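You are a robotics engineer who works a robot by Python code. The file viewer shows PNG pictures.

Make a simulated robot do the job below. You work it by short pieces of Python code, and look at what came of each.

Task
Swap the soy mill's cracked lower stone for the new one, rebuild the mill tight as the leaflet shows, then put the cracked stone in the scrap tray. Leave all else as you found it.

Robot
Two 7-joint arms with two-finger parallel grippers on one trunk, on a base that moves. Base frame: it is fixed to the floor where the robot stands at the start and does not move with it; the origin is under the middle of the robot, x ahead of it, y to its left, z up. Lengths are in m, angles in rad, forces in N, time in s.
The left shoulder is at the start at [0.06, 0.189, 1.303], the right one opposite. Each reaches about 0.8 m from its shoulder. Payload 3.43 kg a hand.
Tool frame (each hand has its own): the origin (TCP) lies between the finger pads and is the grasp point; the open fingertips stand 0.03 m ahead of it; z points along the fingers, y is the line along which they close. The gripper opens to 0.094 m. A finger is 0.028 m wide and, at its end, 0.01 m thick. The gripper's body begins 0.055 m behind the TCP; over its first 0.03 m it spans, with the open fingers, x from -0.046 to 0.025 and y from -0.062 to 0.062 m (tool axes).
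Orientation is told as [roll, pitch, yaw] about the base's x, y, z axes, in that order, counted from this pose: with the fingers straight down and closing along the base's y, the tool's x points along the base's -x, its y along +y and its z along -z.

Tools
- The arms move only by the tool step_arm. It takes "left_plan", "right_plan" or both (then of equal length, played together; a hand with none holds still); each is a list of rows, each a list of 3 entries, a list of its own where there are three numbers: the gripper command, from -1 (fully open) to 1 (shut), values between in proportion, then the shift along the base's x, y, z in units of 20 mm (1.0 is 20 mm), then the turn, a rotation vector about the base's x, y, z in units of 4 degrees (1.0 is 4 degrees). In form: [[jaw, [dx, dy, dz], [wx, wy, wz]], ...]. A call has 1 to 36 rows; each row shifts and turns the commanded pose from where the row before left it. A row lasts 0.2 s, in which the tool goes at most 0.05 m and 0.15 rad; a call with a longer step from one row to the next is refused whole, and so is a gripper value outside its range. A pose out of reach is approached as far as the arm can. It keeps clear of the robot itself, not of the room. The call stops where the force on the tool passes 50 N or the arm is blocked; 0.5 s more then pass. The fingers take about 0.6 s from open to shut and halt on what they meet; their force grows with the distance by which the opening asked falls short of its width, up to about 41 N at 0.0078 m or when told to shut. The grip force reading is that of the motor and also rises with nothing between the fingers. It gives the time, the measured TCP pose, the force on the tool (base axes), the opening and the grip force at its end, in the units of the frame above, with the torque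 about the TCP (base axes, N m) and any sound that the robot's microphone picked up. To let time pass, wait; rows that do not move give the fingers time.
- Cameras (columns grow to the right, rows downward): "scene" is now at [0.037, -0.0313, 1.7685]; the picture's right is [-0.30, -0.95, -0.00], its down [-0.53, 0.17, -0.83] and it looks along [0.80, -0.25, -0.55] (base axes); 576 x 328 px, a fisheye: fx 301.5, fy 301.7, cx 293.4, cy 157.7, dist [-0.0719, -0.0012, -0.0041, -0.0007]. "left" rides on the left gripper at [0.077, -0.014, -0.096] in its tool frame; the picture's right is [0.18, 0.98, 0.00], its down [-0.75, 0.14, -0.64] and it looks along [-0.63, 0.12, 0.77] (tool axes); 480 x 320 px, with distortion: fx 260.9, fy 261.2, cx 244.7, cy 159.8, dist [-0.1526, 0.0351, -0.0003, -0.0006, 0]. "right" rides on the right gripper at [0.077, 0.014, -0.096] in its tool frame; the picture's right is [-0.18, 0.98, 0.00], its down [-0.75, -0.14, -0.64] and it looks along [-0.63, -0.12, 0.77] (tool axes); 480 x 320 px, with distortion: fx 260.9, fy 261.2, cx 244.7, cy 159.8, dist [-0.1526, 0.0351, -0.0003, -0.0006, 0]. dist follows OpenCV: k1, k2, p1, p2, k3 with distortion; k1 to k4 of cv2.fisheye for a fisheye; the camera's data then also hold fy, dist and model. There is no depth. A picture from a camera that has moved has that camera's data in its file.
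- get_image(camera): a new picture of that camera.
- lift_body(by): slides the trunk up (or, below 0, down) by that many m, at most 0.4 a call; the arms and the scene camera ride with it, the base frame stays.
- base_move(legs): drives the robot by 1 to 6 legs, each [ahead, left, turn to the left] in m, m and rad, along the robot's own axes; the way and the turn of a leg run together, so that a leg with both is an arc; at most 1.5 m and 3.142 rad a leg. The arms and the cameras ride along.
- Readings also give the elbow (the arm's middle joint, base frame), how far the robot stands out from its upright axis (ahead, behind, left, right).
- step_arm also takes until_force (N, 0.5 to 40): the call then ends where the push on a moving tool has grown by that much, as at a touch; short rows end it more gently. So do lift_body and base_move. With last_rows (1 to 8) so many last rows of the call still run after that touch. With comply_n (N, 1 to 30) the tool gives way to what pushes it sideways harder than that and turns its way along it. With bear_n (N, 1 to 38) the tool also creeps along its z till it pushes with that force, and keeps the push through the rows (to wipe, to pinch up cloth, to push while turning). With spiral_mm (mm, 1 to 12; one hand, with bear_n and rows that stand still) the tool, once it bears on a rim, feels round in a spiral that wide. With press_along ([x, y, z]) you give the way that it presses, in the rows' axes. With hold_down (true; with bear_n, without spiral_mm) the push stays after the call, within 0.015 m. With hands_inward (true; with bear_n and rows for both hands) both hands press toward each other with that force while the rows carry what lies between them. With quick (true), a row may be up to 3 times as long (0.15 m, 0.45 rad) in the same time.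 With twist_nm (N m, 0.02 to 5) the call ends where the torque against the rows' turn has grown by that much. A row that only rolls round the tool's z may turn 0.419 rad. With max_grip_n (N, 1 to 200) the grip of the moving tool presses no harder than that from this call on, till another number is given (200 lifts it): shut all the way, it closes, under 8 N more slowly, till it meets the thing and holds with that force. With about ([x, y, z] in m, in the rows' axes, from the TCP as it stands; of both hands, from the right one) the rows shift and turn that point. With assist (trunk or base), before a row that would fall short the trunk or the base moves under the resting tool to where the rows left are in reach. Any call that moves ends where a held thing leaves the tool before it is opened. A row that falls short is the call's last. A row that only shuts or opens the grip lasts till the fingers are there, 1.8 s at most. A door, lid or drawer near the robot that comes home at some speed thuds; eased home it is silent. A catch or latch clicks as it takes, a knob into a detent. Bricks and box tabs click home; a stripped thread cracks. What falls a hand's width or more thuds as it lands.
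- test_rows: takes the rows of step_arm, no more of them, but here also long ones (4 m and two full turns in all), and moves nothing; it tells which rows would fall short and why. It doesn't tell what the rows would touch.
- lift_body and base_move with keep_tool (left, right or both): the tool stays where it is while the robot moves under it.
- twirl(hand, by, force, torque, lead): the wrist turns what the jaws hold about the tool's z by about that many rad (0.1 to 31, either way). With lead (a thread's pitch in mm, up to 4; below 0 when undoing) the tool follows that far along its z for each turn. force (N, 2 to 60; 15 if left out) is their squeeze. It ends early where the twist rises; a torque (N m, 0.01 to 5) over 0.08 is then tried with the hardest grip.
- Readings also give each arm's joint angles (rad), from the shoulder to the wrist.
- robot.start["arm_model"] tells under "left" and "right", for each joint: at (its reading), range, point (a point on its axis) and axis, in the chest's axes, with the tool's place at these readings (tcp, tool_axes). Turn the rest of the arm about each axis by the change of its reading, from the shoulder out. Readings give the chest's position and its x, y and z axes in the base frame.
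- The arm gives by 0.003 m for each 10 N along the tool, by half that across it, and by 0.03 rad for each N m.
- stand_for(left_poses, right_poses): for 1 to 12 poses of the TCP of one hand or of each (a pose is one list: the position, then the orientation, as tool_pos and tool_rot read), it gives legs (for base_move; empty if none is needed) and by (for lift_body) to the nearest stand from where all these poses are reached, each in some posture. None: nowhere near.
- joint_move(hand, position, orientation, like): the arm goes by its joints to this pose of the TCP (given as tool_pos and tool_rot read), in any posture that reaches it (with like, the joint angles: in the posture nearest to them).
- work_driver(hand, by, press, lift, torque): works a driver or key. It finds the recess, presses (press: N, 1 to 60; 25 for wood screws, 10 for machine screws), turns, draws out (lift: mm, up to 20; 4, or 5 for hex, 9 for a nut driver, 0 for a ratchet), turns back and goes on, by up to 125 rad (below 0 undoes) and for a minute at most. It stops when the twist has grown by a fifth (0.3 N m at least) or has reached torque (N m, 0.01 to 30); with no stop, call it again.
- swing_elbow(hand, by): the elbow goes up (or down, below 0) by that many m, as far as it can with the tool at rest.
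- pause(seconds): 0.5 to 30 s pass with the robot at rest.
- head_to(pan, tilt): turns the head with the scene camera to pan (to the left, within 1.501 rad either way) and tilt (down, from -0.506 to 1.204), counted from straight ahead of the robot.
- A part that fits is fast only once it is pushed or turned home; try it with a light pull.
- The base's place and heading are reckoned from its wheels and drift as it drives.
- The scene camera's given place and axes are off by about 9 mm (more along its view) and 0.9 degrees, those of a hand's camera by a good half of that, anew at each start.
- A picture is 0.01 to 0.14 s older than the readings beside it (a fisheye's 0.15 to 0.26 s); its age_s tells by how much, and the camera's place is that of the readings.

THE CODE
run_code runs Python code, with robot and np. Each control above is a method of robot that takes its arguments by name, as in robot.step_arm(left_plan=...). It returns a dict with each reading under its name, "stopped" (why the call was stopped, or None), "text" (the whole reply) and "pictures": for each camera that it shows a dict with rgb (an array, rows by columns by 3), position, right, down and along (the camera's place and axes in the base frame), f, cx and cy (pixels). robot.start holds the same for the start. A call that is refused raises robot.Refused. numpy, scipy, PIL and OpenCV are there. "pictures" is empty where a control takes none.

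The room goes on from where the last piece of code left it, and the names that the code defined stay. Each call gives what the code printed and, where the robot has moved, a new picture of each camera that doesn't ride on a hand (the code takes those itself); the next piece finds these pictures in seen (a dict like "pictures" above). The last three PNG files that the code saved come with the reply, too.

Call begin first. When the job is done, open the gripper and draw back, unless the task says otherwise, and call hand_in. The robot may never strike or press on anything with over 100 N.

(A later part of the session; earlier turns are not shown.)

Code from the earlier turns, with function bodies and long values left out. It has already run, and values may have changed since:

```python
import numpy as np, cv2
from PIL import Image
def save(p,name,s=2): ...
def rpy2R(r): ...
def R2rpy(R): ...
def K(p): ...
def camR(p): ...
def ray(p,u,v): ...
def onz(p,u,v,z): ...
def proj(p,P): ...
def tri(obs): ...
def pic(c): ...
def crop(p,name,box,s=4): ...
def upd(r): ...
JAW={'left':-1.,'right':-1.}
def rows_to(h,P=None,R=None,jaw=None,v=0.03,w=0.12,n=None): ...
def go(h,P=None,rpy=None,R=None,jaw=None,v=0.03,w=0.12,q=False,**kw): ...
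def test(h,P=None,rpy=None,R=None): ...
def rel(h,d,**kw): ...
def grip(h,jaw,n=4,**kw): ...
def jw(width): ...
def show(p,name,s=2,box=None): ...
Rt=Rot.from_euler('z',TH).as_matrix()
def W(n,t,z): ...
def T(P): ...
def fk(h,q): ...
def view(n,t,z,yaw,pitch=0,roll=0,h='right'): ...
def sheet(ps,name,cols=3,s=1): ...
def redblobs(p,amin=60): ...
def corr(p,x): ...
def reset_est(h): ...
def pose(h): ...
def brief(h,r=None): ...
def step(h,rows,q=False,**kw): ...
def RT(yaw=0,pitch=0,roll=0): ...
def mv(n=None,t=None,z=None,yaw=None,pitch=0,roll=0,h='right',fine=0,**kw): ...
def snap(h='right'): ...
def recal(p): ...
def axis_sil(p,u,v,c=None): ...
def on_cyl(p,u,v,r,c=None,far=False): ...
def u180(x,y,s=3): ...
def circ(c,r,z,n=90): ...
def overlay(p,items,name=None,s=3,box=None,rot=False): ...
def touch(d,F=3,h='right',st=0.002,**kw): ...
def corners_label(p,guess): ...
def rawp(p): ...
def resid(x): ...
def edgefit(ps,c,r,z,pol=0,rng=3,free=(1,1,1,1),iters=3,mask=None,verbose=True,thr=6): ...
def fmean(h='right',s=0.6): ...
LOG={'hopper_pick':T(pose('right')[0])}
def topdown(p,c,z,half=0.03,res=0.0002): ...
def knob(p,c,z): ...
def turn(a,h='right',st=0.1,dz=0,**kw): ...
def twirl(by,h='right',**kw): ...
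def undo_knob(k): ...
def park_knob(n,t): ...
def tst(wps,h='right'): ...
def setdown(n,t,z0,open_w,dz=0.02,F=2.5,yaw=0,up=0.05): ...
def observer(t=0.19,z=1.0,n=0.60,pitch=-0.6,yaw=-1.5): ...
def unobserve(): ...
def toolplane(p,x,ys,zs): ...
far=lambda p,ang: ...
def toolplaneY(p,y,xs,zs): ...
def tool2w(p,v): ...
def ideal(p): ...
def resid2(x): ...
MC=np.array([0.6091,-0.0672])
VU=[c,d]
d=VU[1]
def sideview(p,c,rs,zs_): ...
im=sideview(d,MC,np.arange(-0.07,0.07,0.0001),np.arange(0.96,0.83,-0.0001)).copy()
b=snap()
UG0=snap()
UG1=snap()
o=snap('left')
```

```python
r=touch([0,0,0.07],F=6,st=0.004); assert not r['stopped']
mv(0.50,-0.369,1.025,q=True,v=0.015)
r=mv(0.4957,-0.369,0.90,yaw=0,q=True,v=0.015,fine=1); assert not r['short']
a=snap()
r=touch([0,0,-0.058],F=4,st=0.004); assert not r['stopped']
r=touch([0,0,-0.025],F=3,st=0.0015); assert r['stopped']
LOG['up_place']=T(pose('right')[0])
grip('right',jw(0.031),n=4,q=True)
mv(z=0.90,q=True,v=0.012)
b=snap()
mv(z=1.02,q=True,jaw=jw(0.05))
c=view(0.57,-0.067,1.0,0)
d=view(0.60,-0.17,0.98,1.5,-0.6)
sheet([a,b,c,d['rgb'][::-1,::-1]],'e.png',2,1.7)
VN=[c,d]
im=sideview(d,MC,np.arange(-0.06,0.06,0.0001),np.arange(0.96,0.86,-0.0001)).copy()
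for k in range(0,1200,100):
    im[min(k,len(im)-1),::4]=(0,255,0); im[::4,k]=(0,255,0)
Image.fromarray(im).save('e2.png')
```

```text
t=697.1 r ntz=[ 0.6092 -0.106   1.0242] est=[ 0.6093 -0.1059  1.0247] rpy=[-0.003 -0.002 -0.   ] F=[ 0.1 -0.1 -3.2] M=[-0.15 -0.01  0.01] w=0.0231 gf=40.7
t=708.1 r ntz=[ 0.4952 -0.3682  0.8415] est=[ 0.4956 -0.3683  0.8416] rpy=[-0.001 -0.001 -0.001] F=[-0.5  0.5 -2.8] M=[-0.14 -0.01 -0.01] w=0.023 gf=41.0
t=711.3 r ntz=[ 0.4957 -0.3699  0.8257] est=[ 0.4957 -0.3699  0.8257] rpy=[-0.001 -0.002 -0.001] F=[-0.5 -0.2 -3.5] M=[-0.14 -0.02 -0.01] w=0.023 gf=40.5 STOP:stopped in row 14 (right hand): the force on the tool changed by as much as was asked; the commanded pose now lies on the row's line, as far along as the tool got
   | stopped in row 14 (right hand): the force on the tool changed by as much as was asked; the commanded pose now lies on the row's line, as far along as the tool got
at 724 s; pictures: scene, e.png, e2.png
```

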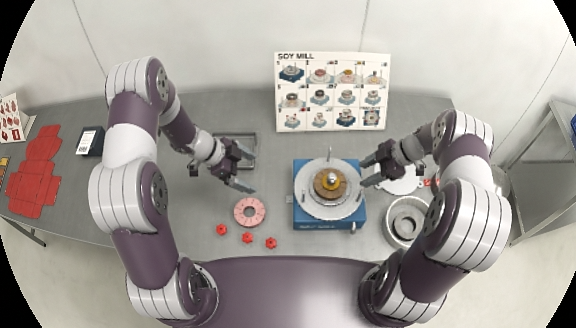

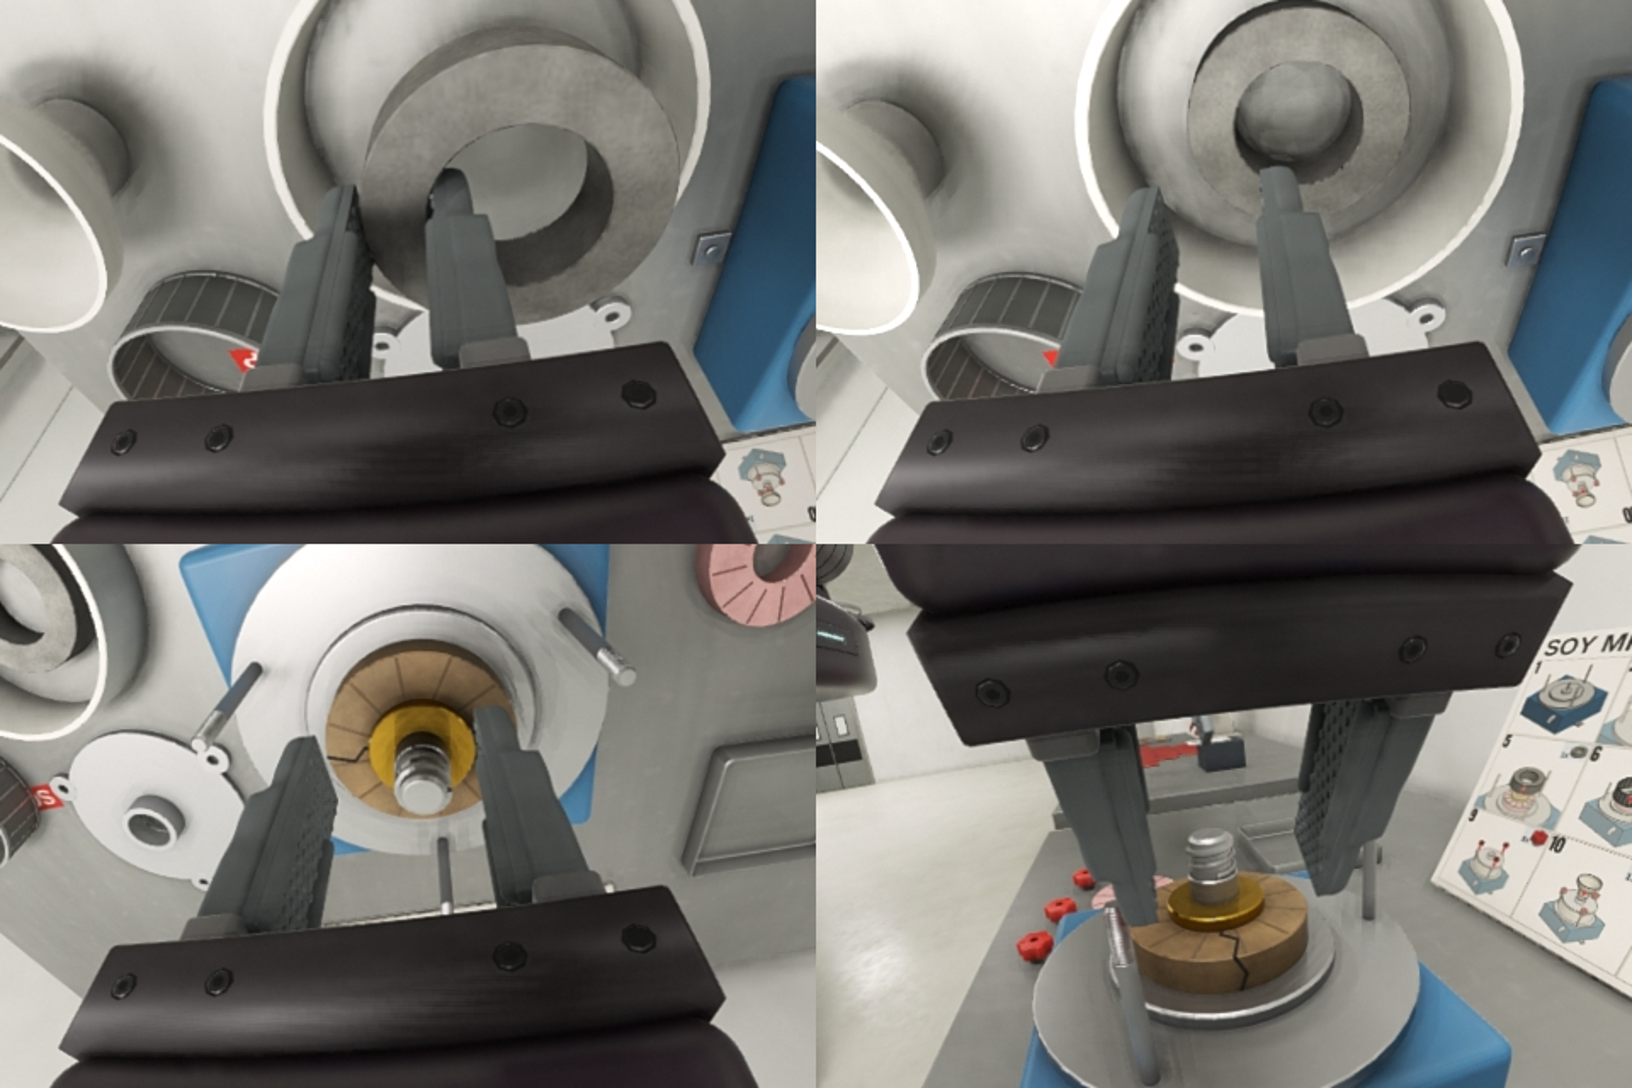

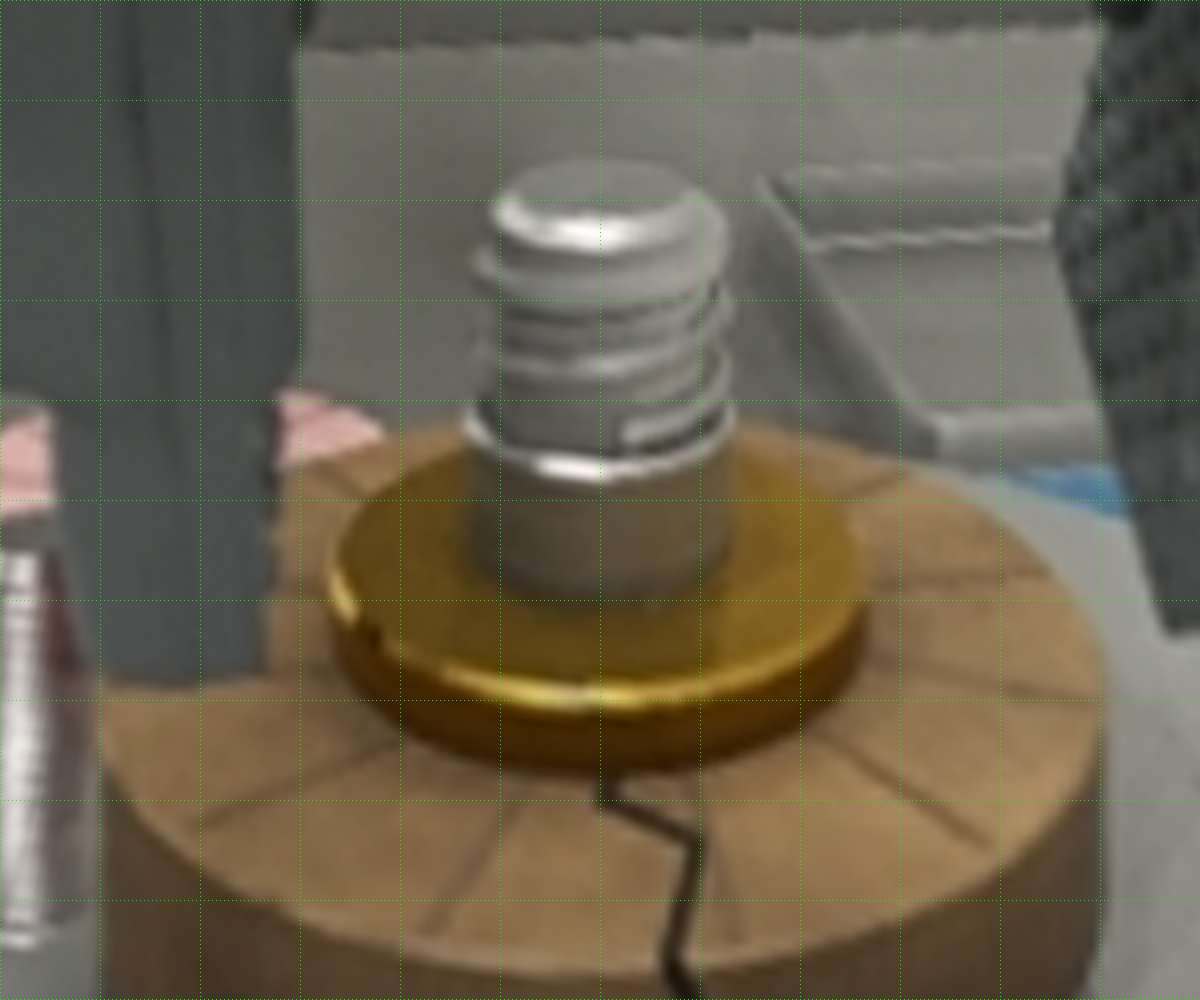

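```python
mv(0.60,-0.16,1.03,yaw=1.0,pitch=-0.2,q=True)
mv(*MC,1.0,yaw=0,jaw=jw(0.042),fine=2)
r=touch([0,0,-0.058],F=3,st=0.003); assert not r['stopped']
grip('right',1,n=4); print(fmean())
LOG['nut_grip']=T(pose('right')[0])
N0=snap(); o0=snap('left')
for i in range(5):
    r=turn(0.04,st=0.04)
N1=snap(); o1=snap('left')
sheet([N0,N1,o0['rgb'][::-1,::-1],o1['rgb'][::-1,::-1]],'e.png',2,1.7)
```

```text
t=729.6 r ntz=[ 0.6085 -0.0673  0.9995] est=[ 0.6089 -0.0672  0.9998] rpy=[-0.002 -0.001 -0.002] F=[ 0.2 -0.2  0.9] M=[-0.02  0.02 -0.03] w=0.0422 gf=0.1
t=733.9 r ntz=[ 0.6085 -0.0685  0.9432] est=[ 0.6086 -0.068   0.9427] rpy=[-0.002  0.001 -0.002] F=[0.4 0.4 0.3] M=[-0.01  0.02  0.02] w=0.0422 gf=0.0
t=735.1 r ntz=[ 0.6093 -0.0681  0.9433] est=[ 0.6089 -0.068   0.9429] rpy=[-0.002  0.001 -0.004] F=[ 0.3  1.  -0.2] M=[ 0.02 -0.02  0.01] w=0.0264 gf=40.7
(array([-0.36,  2.52,  0.4 ]), array([ 0.045, -0.037,  0.   ]))
t=736.2 r ntz=[ 0.6095 -0.0682  0.9433] est=[ 0.6091 -0.0681  0.943 ] rpy=[0.001 0.001 0.017] F=[-1.6  3.4 -0.6] M=[ 0.09 -0.04 -0.44] w=0.0266 gf=40.8
t=736.7 r ntz=[ 0.6098 -0.0681  0.9433] est=[ 0.6094 -0.0681  0.9431] rpy=[ 0.    -0.001  0.059] F=[-1.2  2.3 -0.8] M=[-0.   -0.05 -0.4 ] w=0.0265 gf=40.9
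t=737.1 r ntz=[ 0.6105 -0.0679  0.9433] est=[ 0.6098 -0.068   0.9432] rpy=[ 0.001 -0.001  0.101] F=[ 0.6  2.3 -0.6] M=[ 0.03 -0.02 -0.36] w=0.0265 gf=41.0
t=737.5 r ntz=[ 0.6109 -0.0678  0.9433] est=[ 0.6101 -0.0679  0.9432] rpy=[-0.    -0.001  0.141] F=[1.  2.  2.3] M=[ 0.05  0.02 -0.31] w=0.0262 gf=41.3
t=737.9 r ntz=[ 0.6106 -0.0676  0.9433] est=[ 0.6103 -0.0678  0.9433] rpy=[-0.    -0.001  0.182] F=[1.6 2.1 1.5] M=[ 0.03 -0.03 -0.25] w=0.026 gf=40.7
at 738 s; pictures: scene, e.png
```

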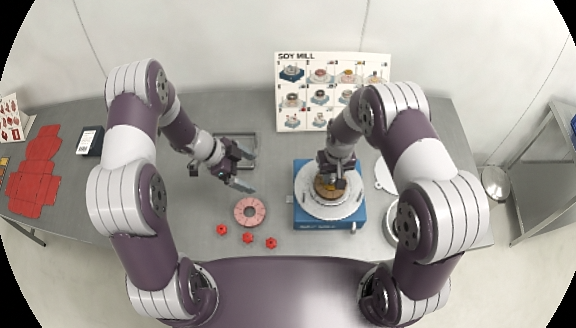

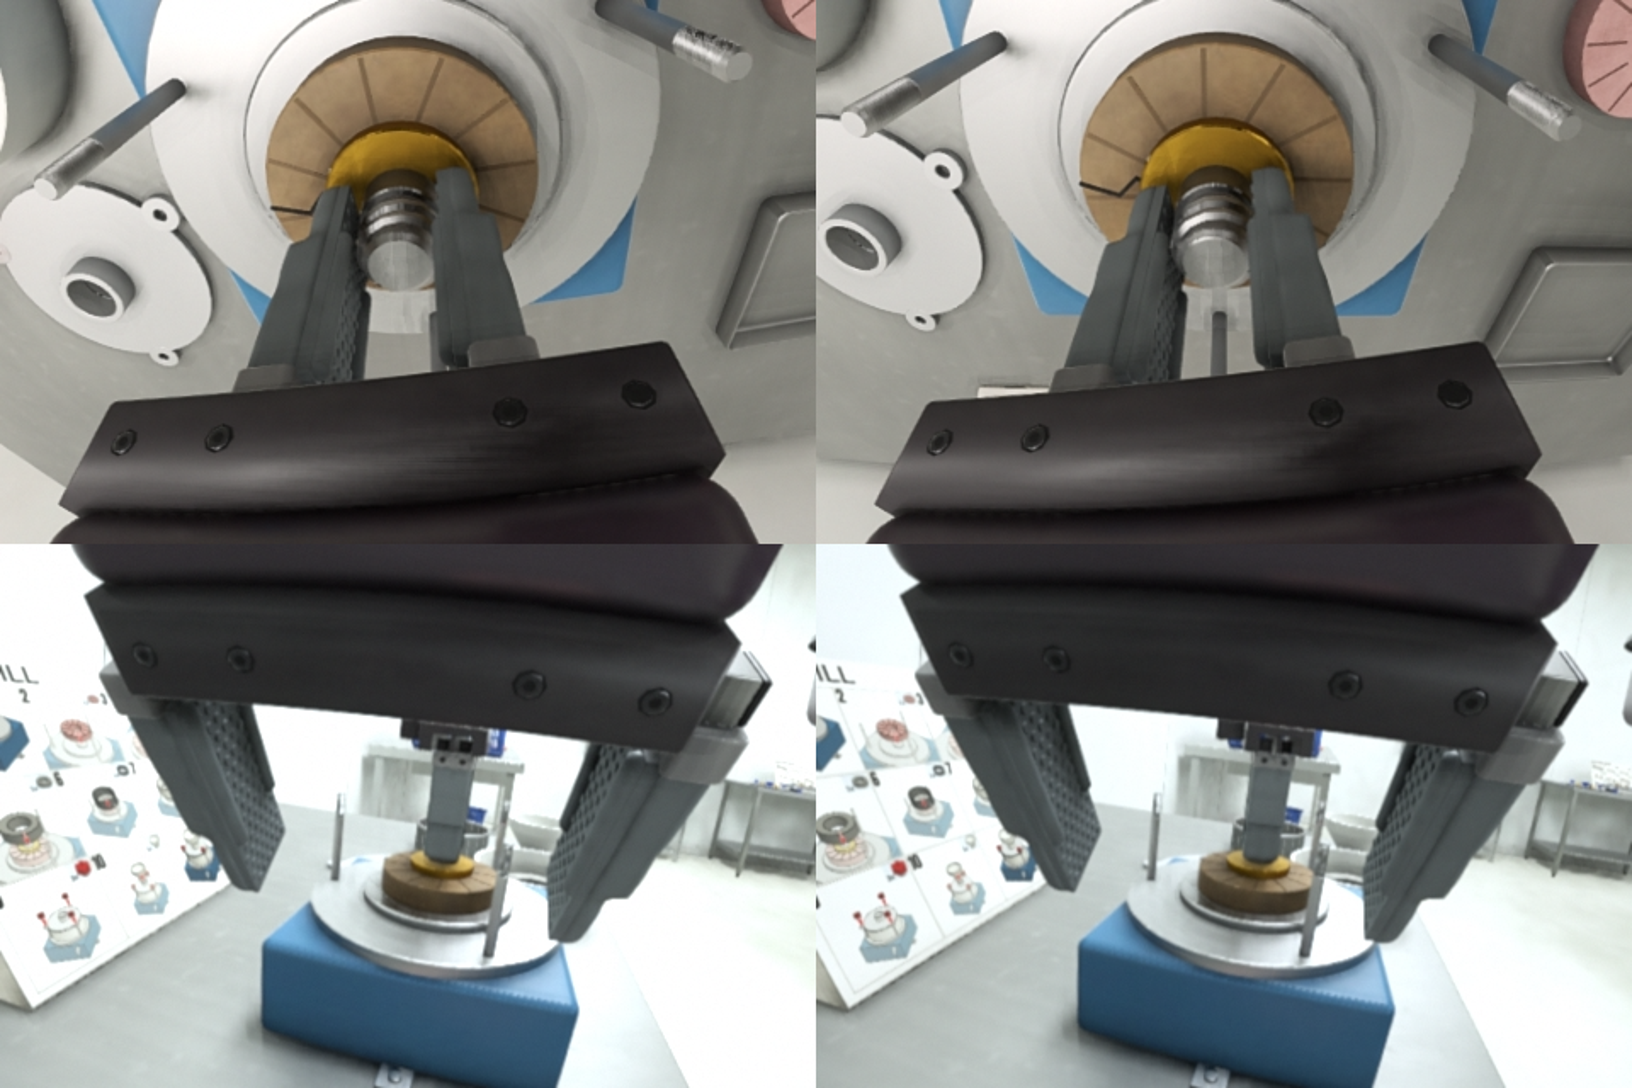

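```python
for i in range(4):
    r=turn(0.1,st=0.05)
r=twirl(-15,force=20,lead=-2)
N2=snap(); o1=snap('left')
sheet([N2,o1['rgb'][::-1,::-1]],'e.png',2,1.7)
```

```text
t=738.8 r ntz=[ 0.6099 -0.0678  0.9433] est=[ 0.6102 -0.0678  0.9433] rpy=[ 0.001 -0.002  0.278] F=[-0.1  0.8  2.2] M=[ 0.    0.02 -0.5 ] w=0.0256 gf=41.2
t=739.5 r ntz=[ 0.61   -0.0677  0.9433] est=[ 0.6101 -0.0678  0.9433] rpy=[ 0.002 -0.001  0.382] F=[ 0.5  3.6 -0.3] M=[ 0.01 -0.06 -0.43] w=0.0255 gf=41.1
t=740.2 r ntz=[ 0.61   -0.0677  0.9433] est=[ 0.6101 -0.0677  0.9433] rpy=[ 0.002 -0.002  0.49 ] F=[-0.3  2.7  2.5] M=[ 0.03 -0.02 -0.36] w=0.0255 gf=41.2
t=740.8 r ntz=[ 0.61   -0.0677  0.9433] est=[ 0.61   -0.0677  0.9433] rpy=[ 0.002 -0.002  0.585] F=[-0.6  2.4  3.8] M=[ 0.02 -0.09 -0.21] w=0.0255 gf=41.3
t=809.1 r ntz=[ 0.6096 -0.0675  0.9485] est=[ 0.6096 -0.0675  0.9485] rpy=[-0.001 -0.008 -0.126] F=[ 0.8 -0.9  0.5] M=[-0.02 -0.02  0.  ] w=0.0409 gf=0.1
   | fingers rolled: -14.992
   | strokes: 7
at 809 s; pictures: scene, e.png
```

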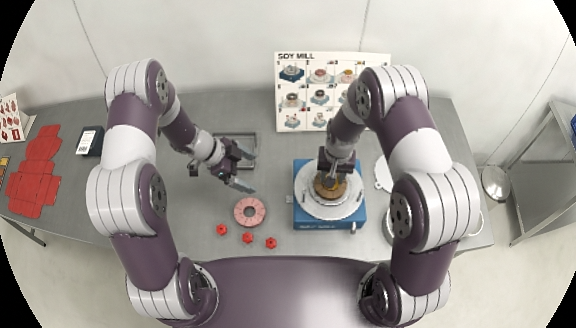

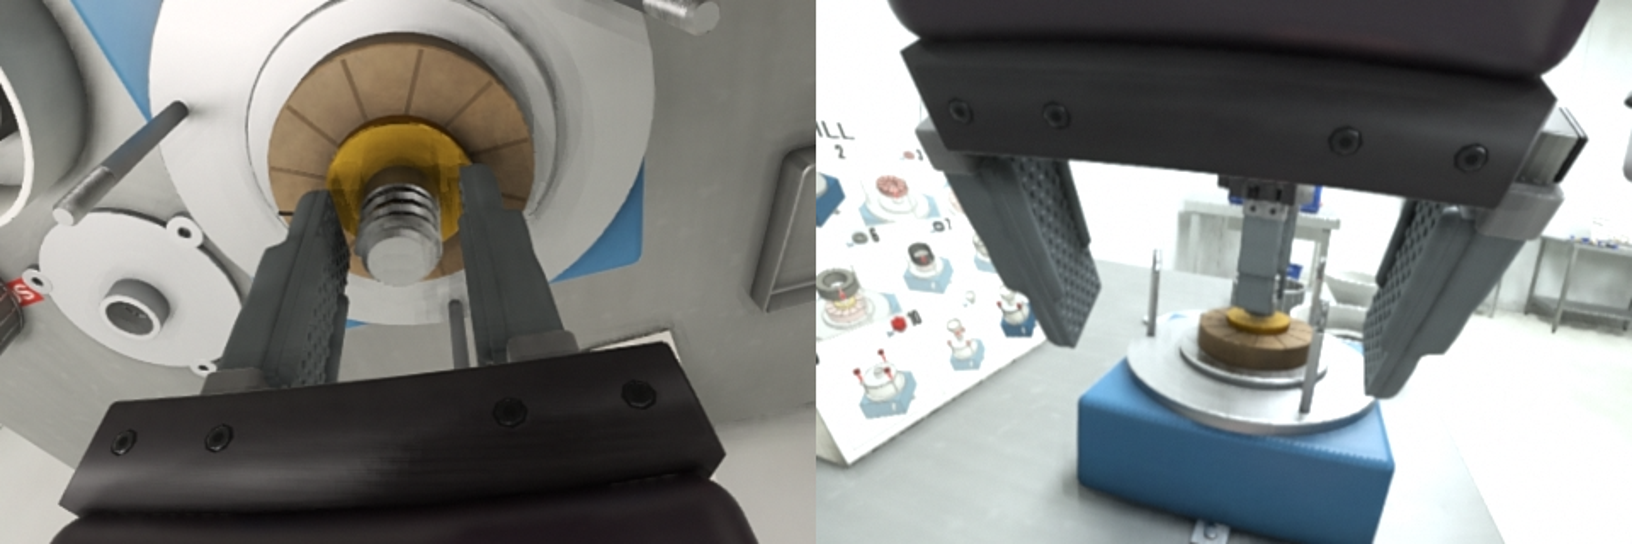

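```python
r=twirl(-15,force=20,lead=-1.5)
N3=snap(); o1=snap('left')
sheet([N3,o1['rgb'][::-1,::-1]],'e.png',2,1.7)
```

```text
t=829.5 r ntz=[ 0.6093 -0.0662  0.9527] est=[ 0.6093 -0.0662  0.9527] rpy=[2.000e-03 6.000e-03 2.853e+00] F=[ 0.   0.  -0.5] M=[-0.   -0.02  0.  ] w=0.026 gf=20.0 STOP:it has come off its thread and is still held
   | fingers rolled: -6.109
   | strokes: 3
   | stopped: it has come off its thread and is still held
at 830 s; pictures: scene, e.png
```

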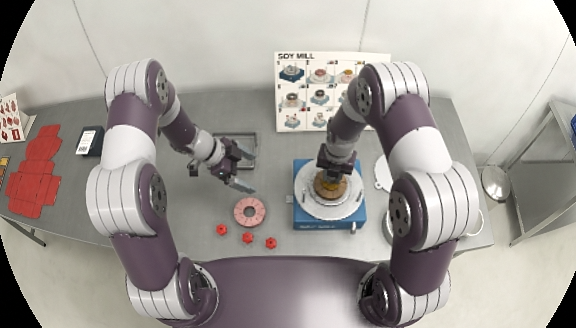

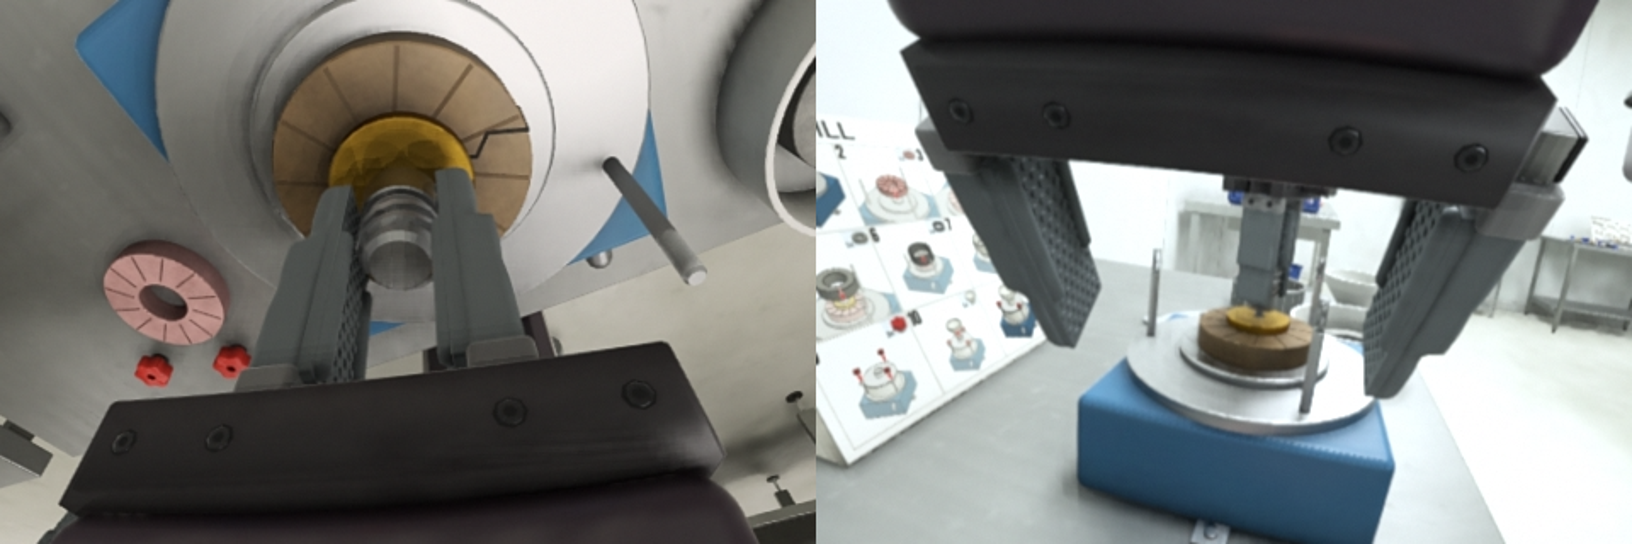

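```python
r=touch([0,0,0.035],F=6); assert not r['stopped']
mv(z=1.02,q=True)
mv(yaw=0,q=True,w=0.14)
N4=snap(); o1=snap('left')
unobserve()
mv(0.58,0.29,1.0,q=True)
LOG['nut_place']=setdown(0.58,0.295,0.835,0.04,dz=0.025,up=0.06)
N5=snap()
sheet([N4,N5],'e.png',2,1.7); show(o1,'e2.png',4,box=(140,60,340,240))
```

```text
t=833.5 r ntz=[ 0.6077 -0.0668  0.9867] est=[ 0.6087 -0.0664  0.9874] rpy=[0.003 0.006 2.85 ] F=[-1.3 -0.2 -0.4] M=[ 0.03 -0.03 -0.01] w=0.0257 gf=40.1
t=853.2 r ntz=[0.5792 0.2934 0.818 ] est=[0.5792 0.2934 0.818 ] rpy=[0.003 0.    0.001] F=[-0.4  0.4 -1. ] M=[0. 0. 0.] w=0.0257 gf=40.8 STOP:stopped in row 13 (right hand): the force on the tool changed by as much as was asked; the commanded pose now lies on the row's line, as far along as the tool got
   | stopped in row 13 (right hand): the force on the tool changed by as much as was asked; the commanded pose now lies on the row's line, as far along as the tool got
at 856 s; pictures: scene, e.png, e2.png
```

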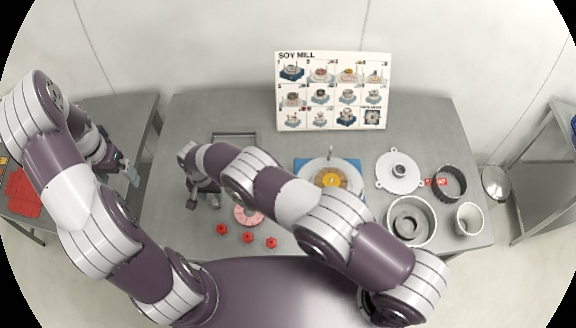

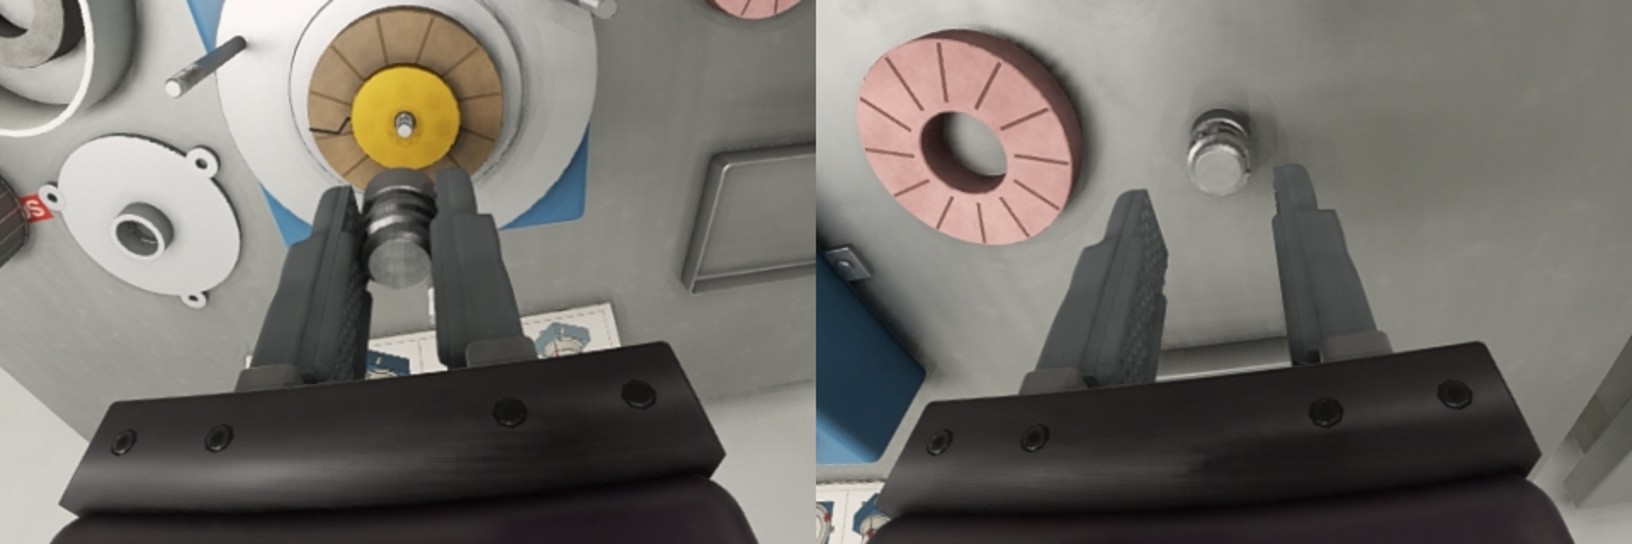

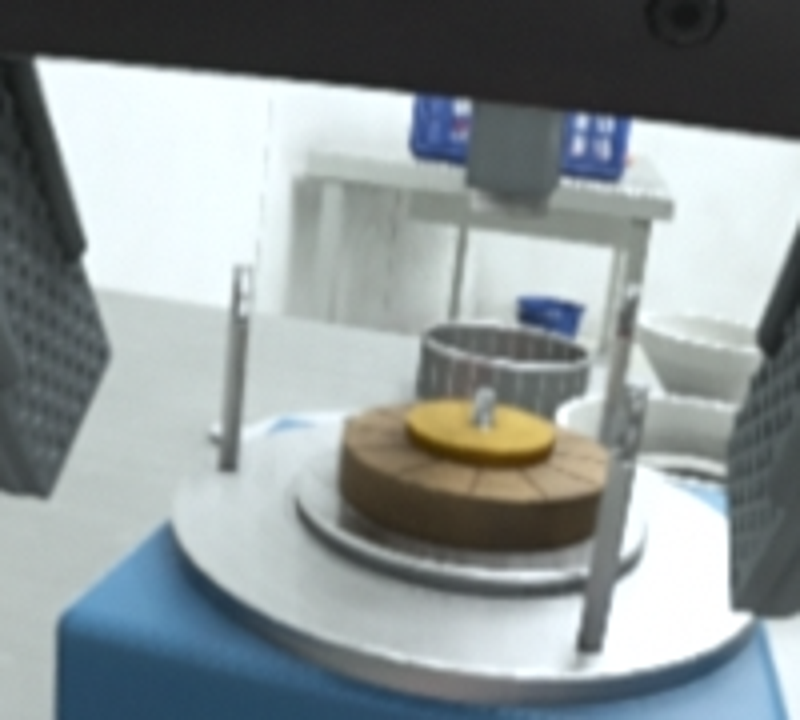

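```python
mv(z=1.0,q=True)
mv(0.60,0.05,1.03,q=True,jaw=jw(0.068))
mv(*MC,1.02,q=True)
mv(*MC,0.96,yaw=0,fine=2)
W0=snap()
r=touch([0,0,-0.022],F=3,st=0.003,q=True); assert not r['stopped']
r=touch([0,0,-0.014],F=2.5,st=0.001); assert r['stopped']
step('right',[[JAW['right'],[0,0,0.025],[0,0,0]]],q=True)
grip('right',1,n=4,max_grip_n=25); print(fmean())
LOG['wash_pick']=T(pose('right')[0])
W1=snap()
r=touch([0,0,0.03],F=6); print(fmean())
W2=snap()
sheet([W0,W1,W2],'e.png',2,1.7)
```

```text
t=863.7 r ntz=[ 0.61   -0.0683  0.9606] est=[ 0.6094 -0.0676  0.9602] rpy=[-0.    -0.008  0.001] F=[0.5 1.2 0.1] M=[ 0.05 -0.   -0.02] w=0.0673 gf=0.1
t=868.8 r ntz=[ 0.6078 -0.069   0.9276] est=[ 0.6078 -0.069   0.9276] rpy=[-0.    -0.008  0.001] F=[-0.9 -0.1 -0.4] M=[0.01 0.01 0.  ] w=0.0673 gf=0.0 STOP:stopped in row 13 (right hand): the force on the tool changed by as much as was asked; the commanded pose now lies on the row's line, as far along as the tool got
   | stopped in row 13 (right hand): the force on the tool changed by as much as was asked; the commanded pose now lies on the row's line, as far along as the tool got
t=871.4 r ntz=[ 0.6088 -0.069   0.9288] est=[ 0.6083 -0.0691  0.9285] rpy=[-0.002 -0.006 -0.004] F=[1.4 2.  0.3] M=[ 0.06 -0.04 -0.01] w=0.0536 gf=23.5
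(array([2.32, 1.24, 0.  ]), array([ 0.026, -0.044, -0.03 ]))
t=875.5 r ntz=[ 0.6067 -0.069   0.9595] est=[ 0.6077 -0.0691  0.9589] rpy=[-0.004 -0.004 -0.004] F=[-0.4 -0.4 -1.7] M=[-0.    0.01 -0.03] w=0.0536 gf=24.2
(array([-0.28, -0.42, -1.4 ]), array([ 0.003, -0.009,  0.01 ]))
at 876 s; pictures: scene, e.png
```

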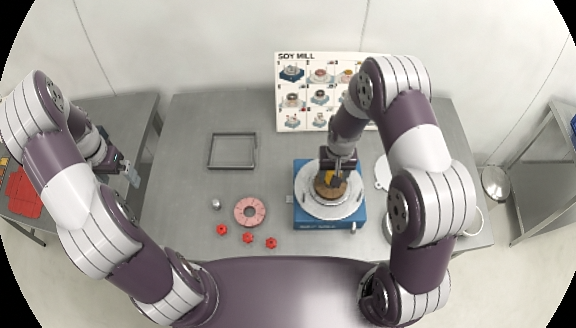

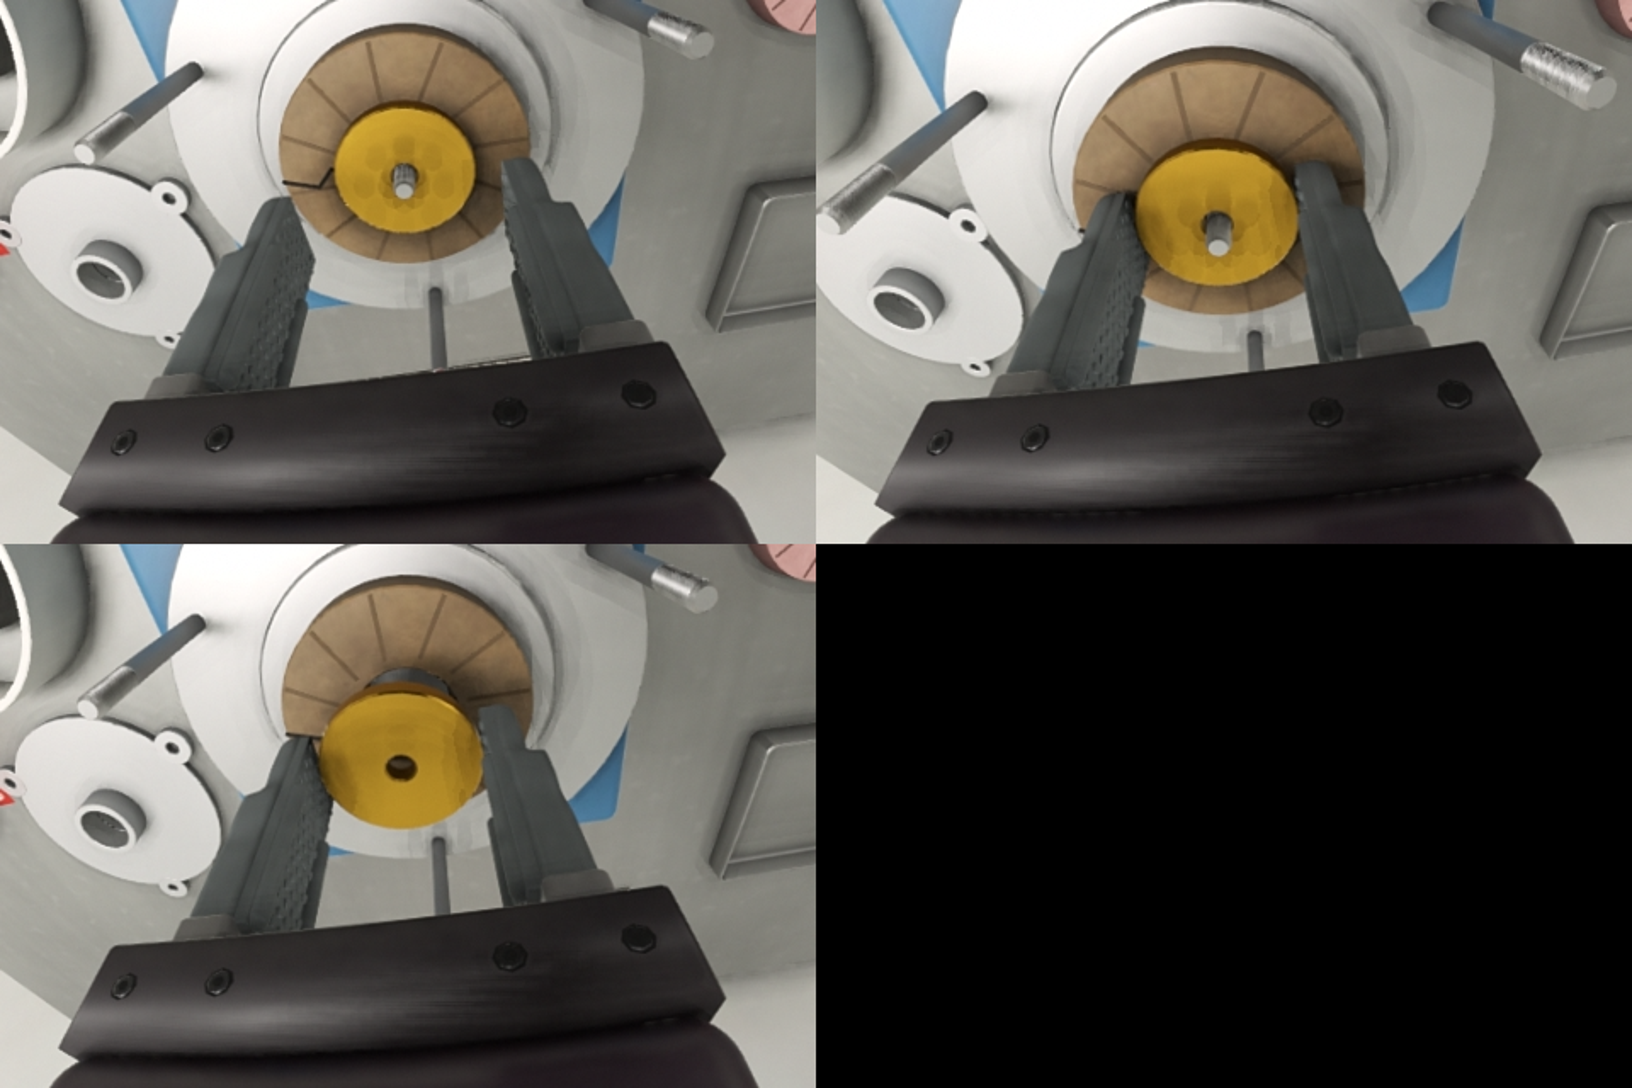

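```python
mv(z=1.01,q=True,v=0.02)
mv(0.639,-0.3345,1.01,q=True,v=0.02)
mv(0.639,-0.3345,0.87,q=True,v=0.02)
a=snap()
LOG['wash_place']=setdown(0.639,-0.3345,0.835,0.066,dz=0.025,up=0.06)
b=snap()
mv(z=1.02,q=True,jaw=jw(0.06))
c=view(0.62,-0.067,1.0,0)
d=view(0.57,-0.067,0.99,0)
e=view(0.60,-0.08,0.99,1.4)
VC=[c,d,e]
sheet([b,c,d,e],'e.png',2,1.7)
```

```text
t=887.6 r ntz=[ 0.6399 -0.3368  0.8201] est=[ 0.6399 -0.3368  0.8201] rpy=[-0.001  0.003 -0.004] F=[-0.2  0.2 -2.5] M=[ 0.02 -0.02  0.03] w=0.0536 gf=23.7 STOP:stopped in row 13 (right hand): the force on the tool changed by as much as was asked; the commanded pose now lies on the row's line, as far along as the tool got
   | stopped in row 13 (right hand): the force on the tool changed by as much as was asked; the commanded pose now lies on the row's line, as far along as the tool got
at 900 s; pictures: scene, e.png
```

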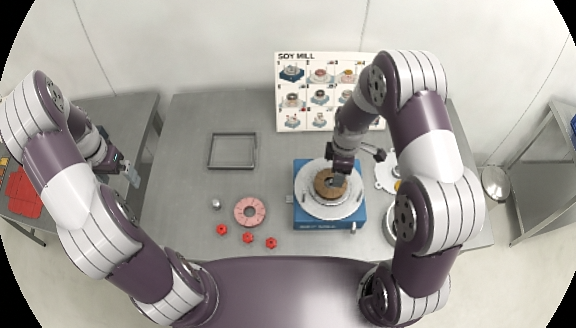

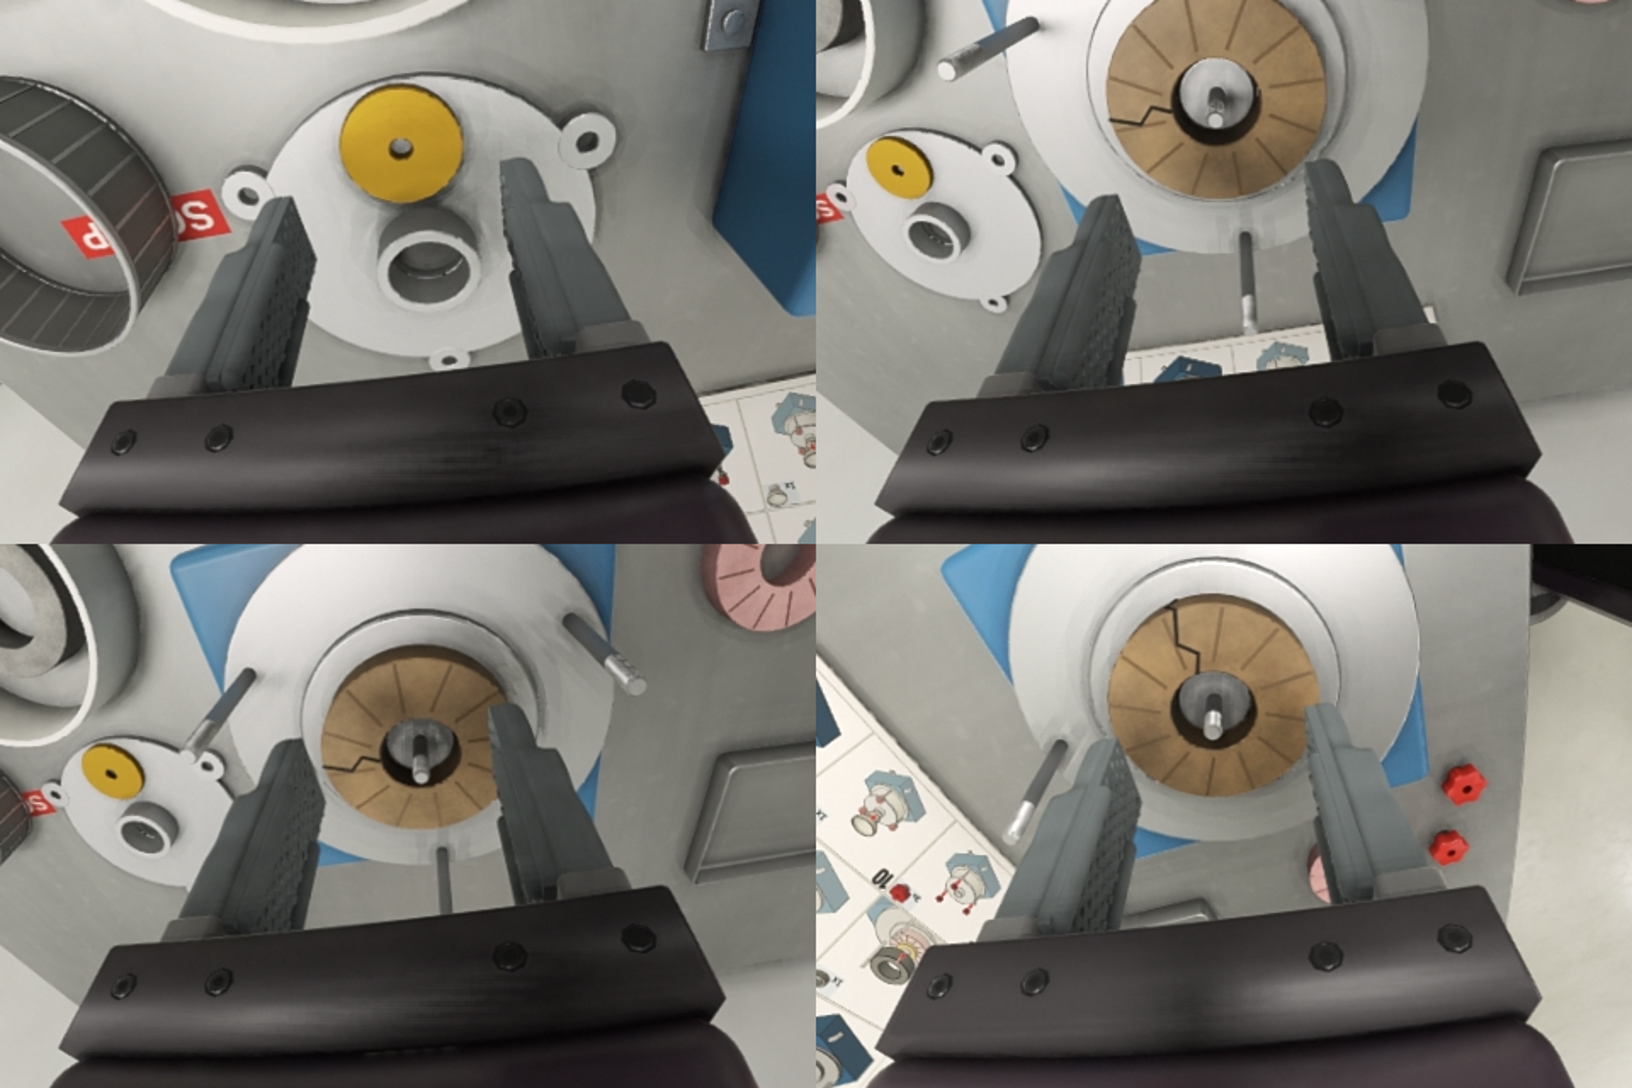

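```python
def gmask(w):
    m=np.zeros((320,480),np.uint8); p=VC[0]
    for sg in(-1,1):
        pts=[tool2w(p,(x,sg*(w/2+y),z)) for x in(-0.016,0.016) for y,z in((-0.002,0.032),(0.012,0.032),(0.017,0.0),(0.02,-0.05),(-0.002,-0.05))]
        cv2.fillConvexPoly(m,cv2.convexHull(proj(p,pts).astype(np.int32)),1)
    cv2.fillPoly(m,[np.array([[30,290],[62,233],[395,196],[440,270],[440,320],[0,320]])],1)
    return m.astype(bool)
GM=gmask(0.06)
k1=edgefit(VC,MC,0.05,0.898,pol=0,rng=3,free=(1,1,1,0))
k2=edgefit(VC,MC,0.02,0.898,pol=0,rng=2,free=(1,1,1,1))
k3=edgefit(VC,MC,0.0038,0.917,pol=-1,rng=2,free=(1,1,1,1))
k4=edgefit(VC,MC,0.0185,0.886,pol=-1,rng=3,free=(0,0,1,1))
Image.fromarray(np.hstack([overlay(p,[circ(f[:2],f[2],f[3]) for f in (k1,k2,k3,k4)],s=8,box=(int(u)-35,int(v)-35,int(u)+35,int(v)+35)) for p in VC for u,v in proj(p,W(*MC,0.90))])).save('e.png')
```

```text
fit c,r,z [ 0.6074 -0.0672  0.0491  0.898 ] n 256 med 0.56
fit c,r,z [ 0.6097 -0.0673  0.0204  0.8941] n 345 med 0.26
fit c,r,z [ 0.6094 -0.0671  0.0031  0.9153] n 318 med 0.25
fit c,r,z [ 0.6091 -0.0672  0.0172  0.8818] n 272 med 0.26
at 900 s; pictures: e.png
```

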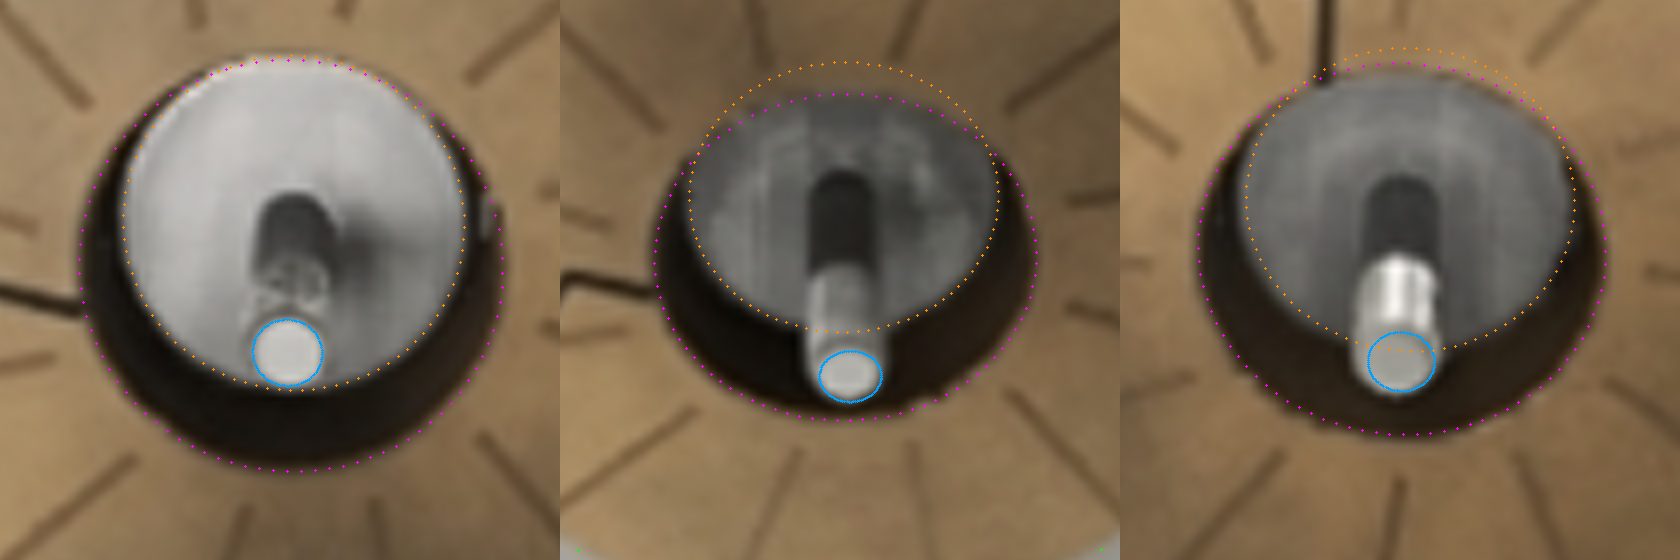

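```python
mv(MC[0],MC[1]+0.038,0.99,yaw=0,jaw=jw(0.038),q=True,w=0.14)
mv(MC[0],MC[1]+0.038,0.934,yaw=0,fine=2,v=0.015)
a=snap()
r=touch([0,-0.008,0],F=2,st=0.0005)
print(fmean())
b=snap()
sheet([a,b],'e.png',2,1.8)
```

```text
t=904.2 r ntz=[ 0.6101 -0.0296  0.9343] est=[ 0.6095 -0.0294  0.9341] rpy=[-0.002  0.    -0.   ] F=[ 0.8 -0.2  0.1] M=[-0.03  0.04  0.  ] w=0.0386 gf=0.1
t=907.0 r ntz=[ 0.6079 -0.0335  0.9335] est=[ 0.6079 -0.0335  0.9335] rpy=[-0.001  0.    -0.   ] F=[-0.5  1.  -0.3] M=[0.02 0.02 0.  ] w=0.0384 gf=0.1 STOP:stopped in row 11 (right hand): the force on the tool changed by as much as was asked; the commanded pose now lies on the row's line, as far along as the tool got
   | stopped in row 11 (right hand): the force on the tool changed by as much as was asked; the commanded pose now lies on the row's line, as far along as the tool got
(array([-0.14,  0.69,  0.6 ]), array([0.006, 0.013, 0.   ]))
at 908 s; pictures: scene, e.png
```

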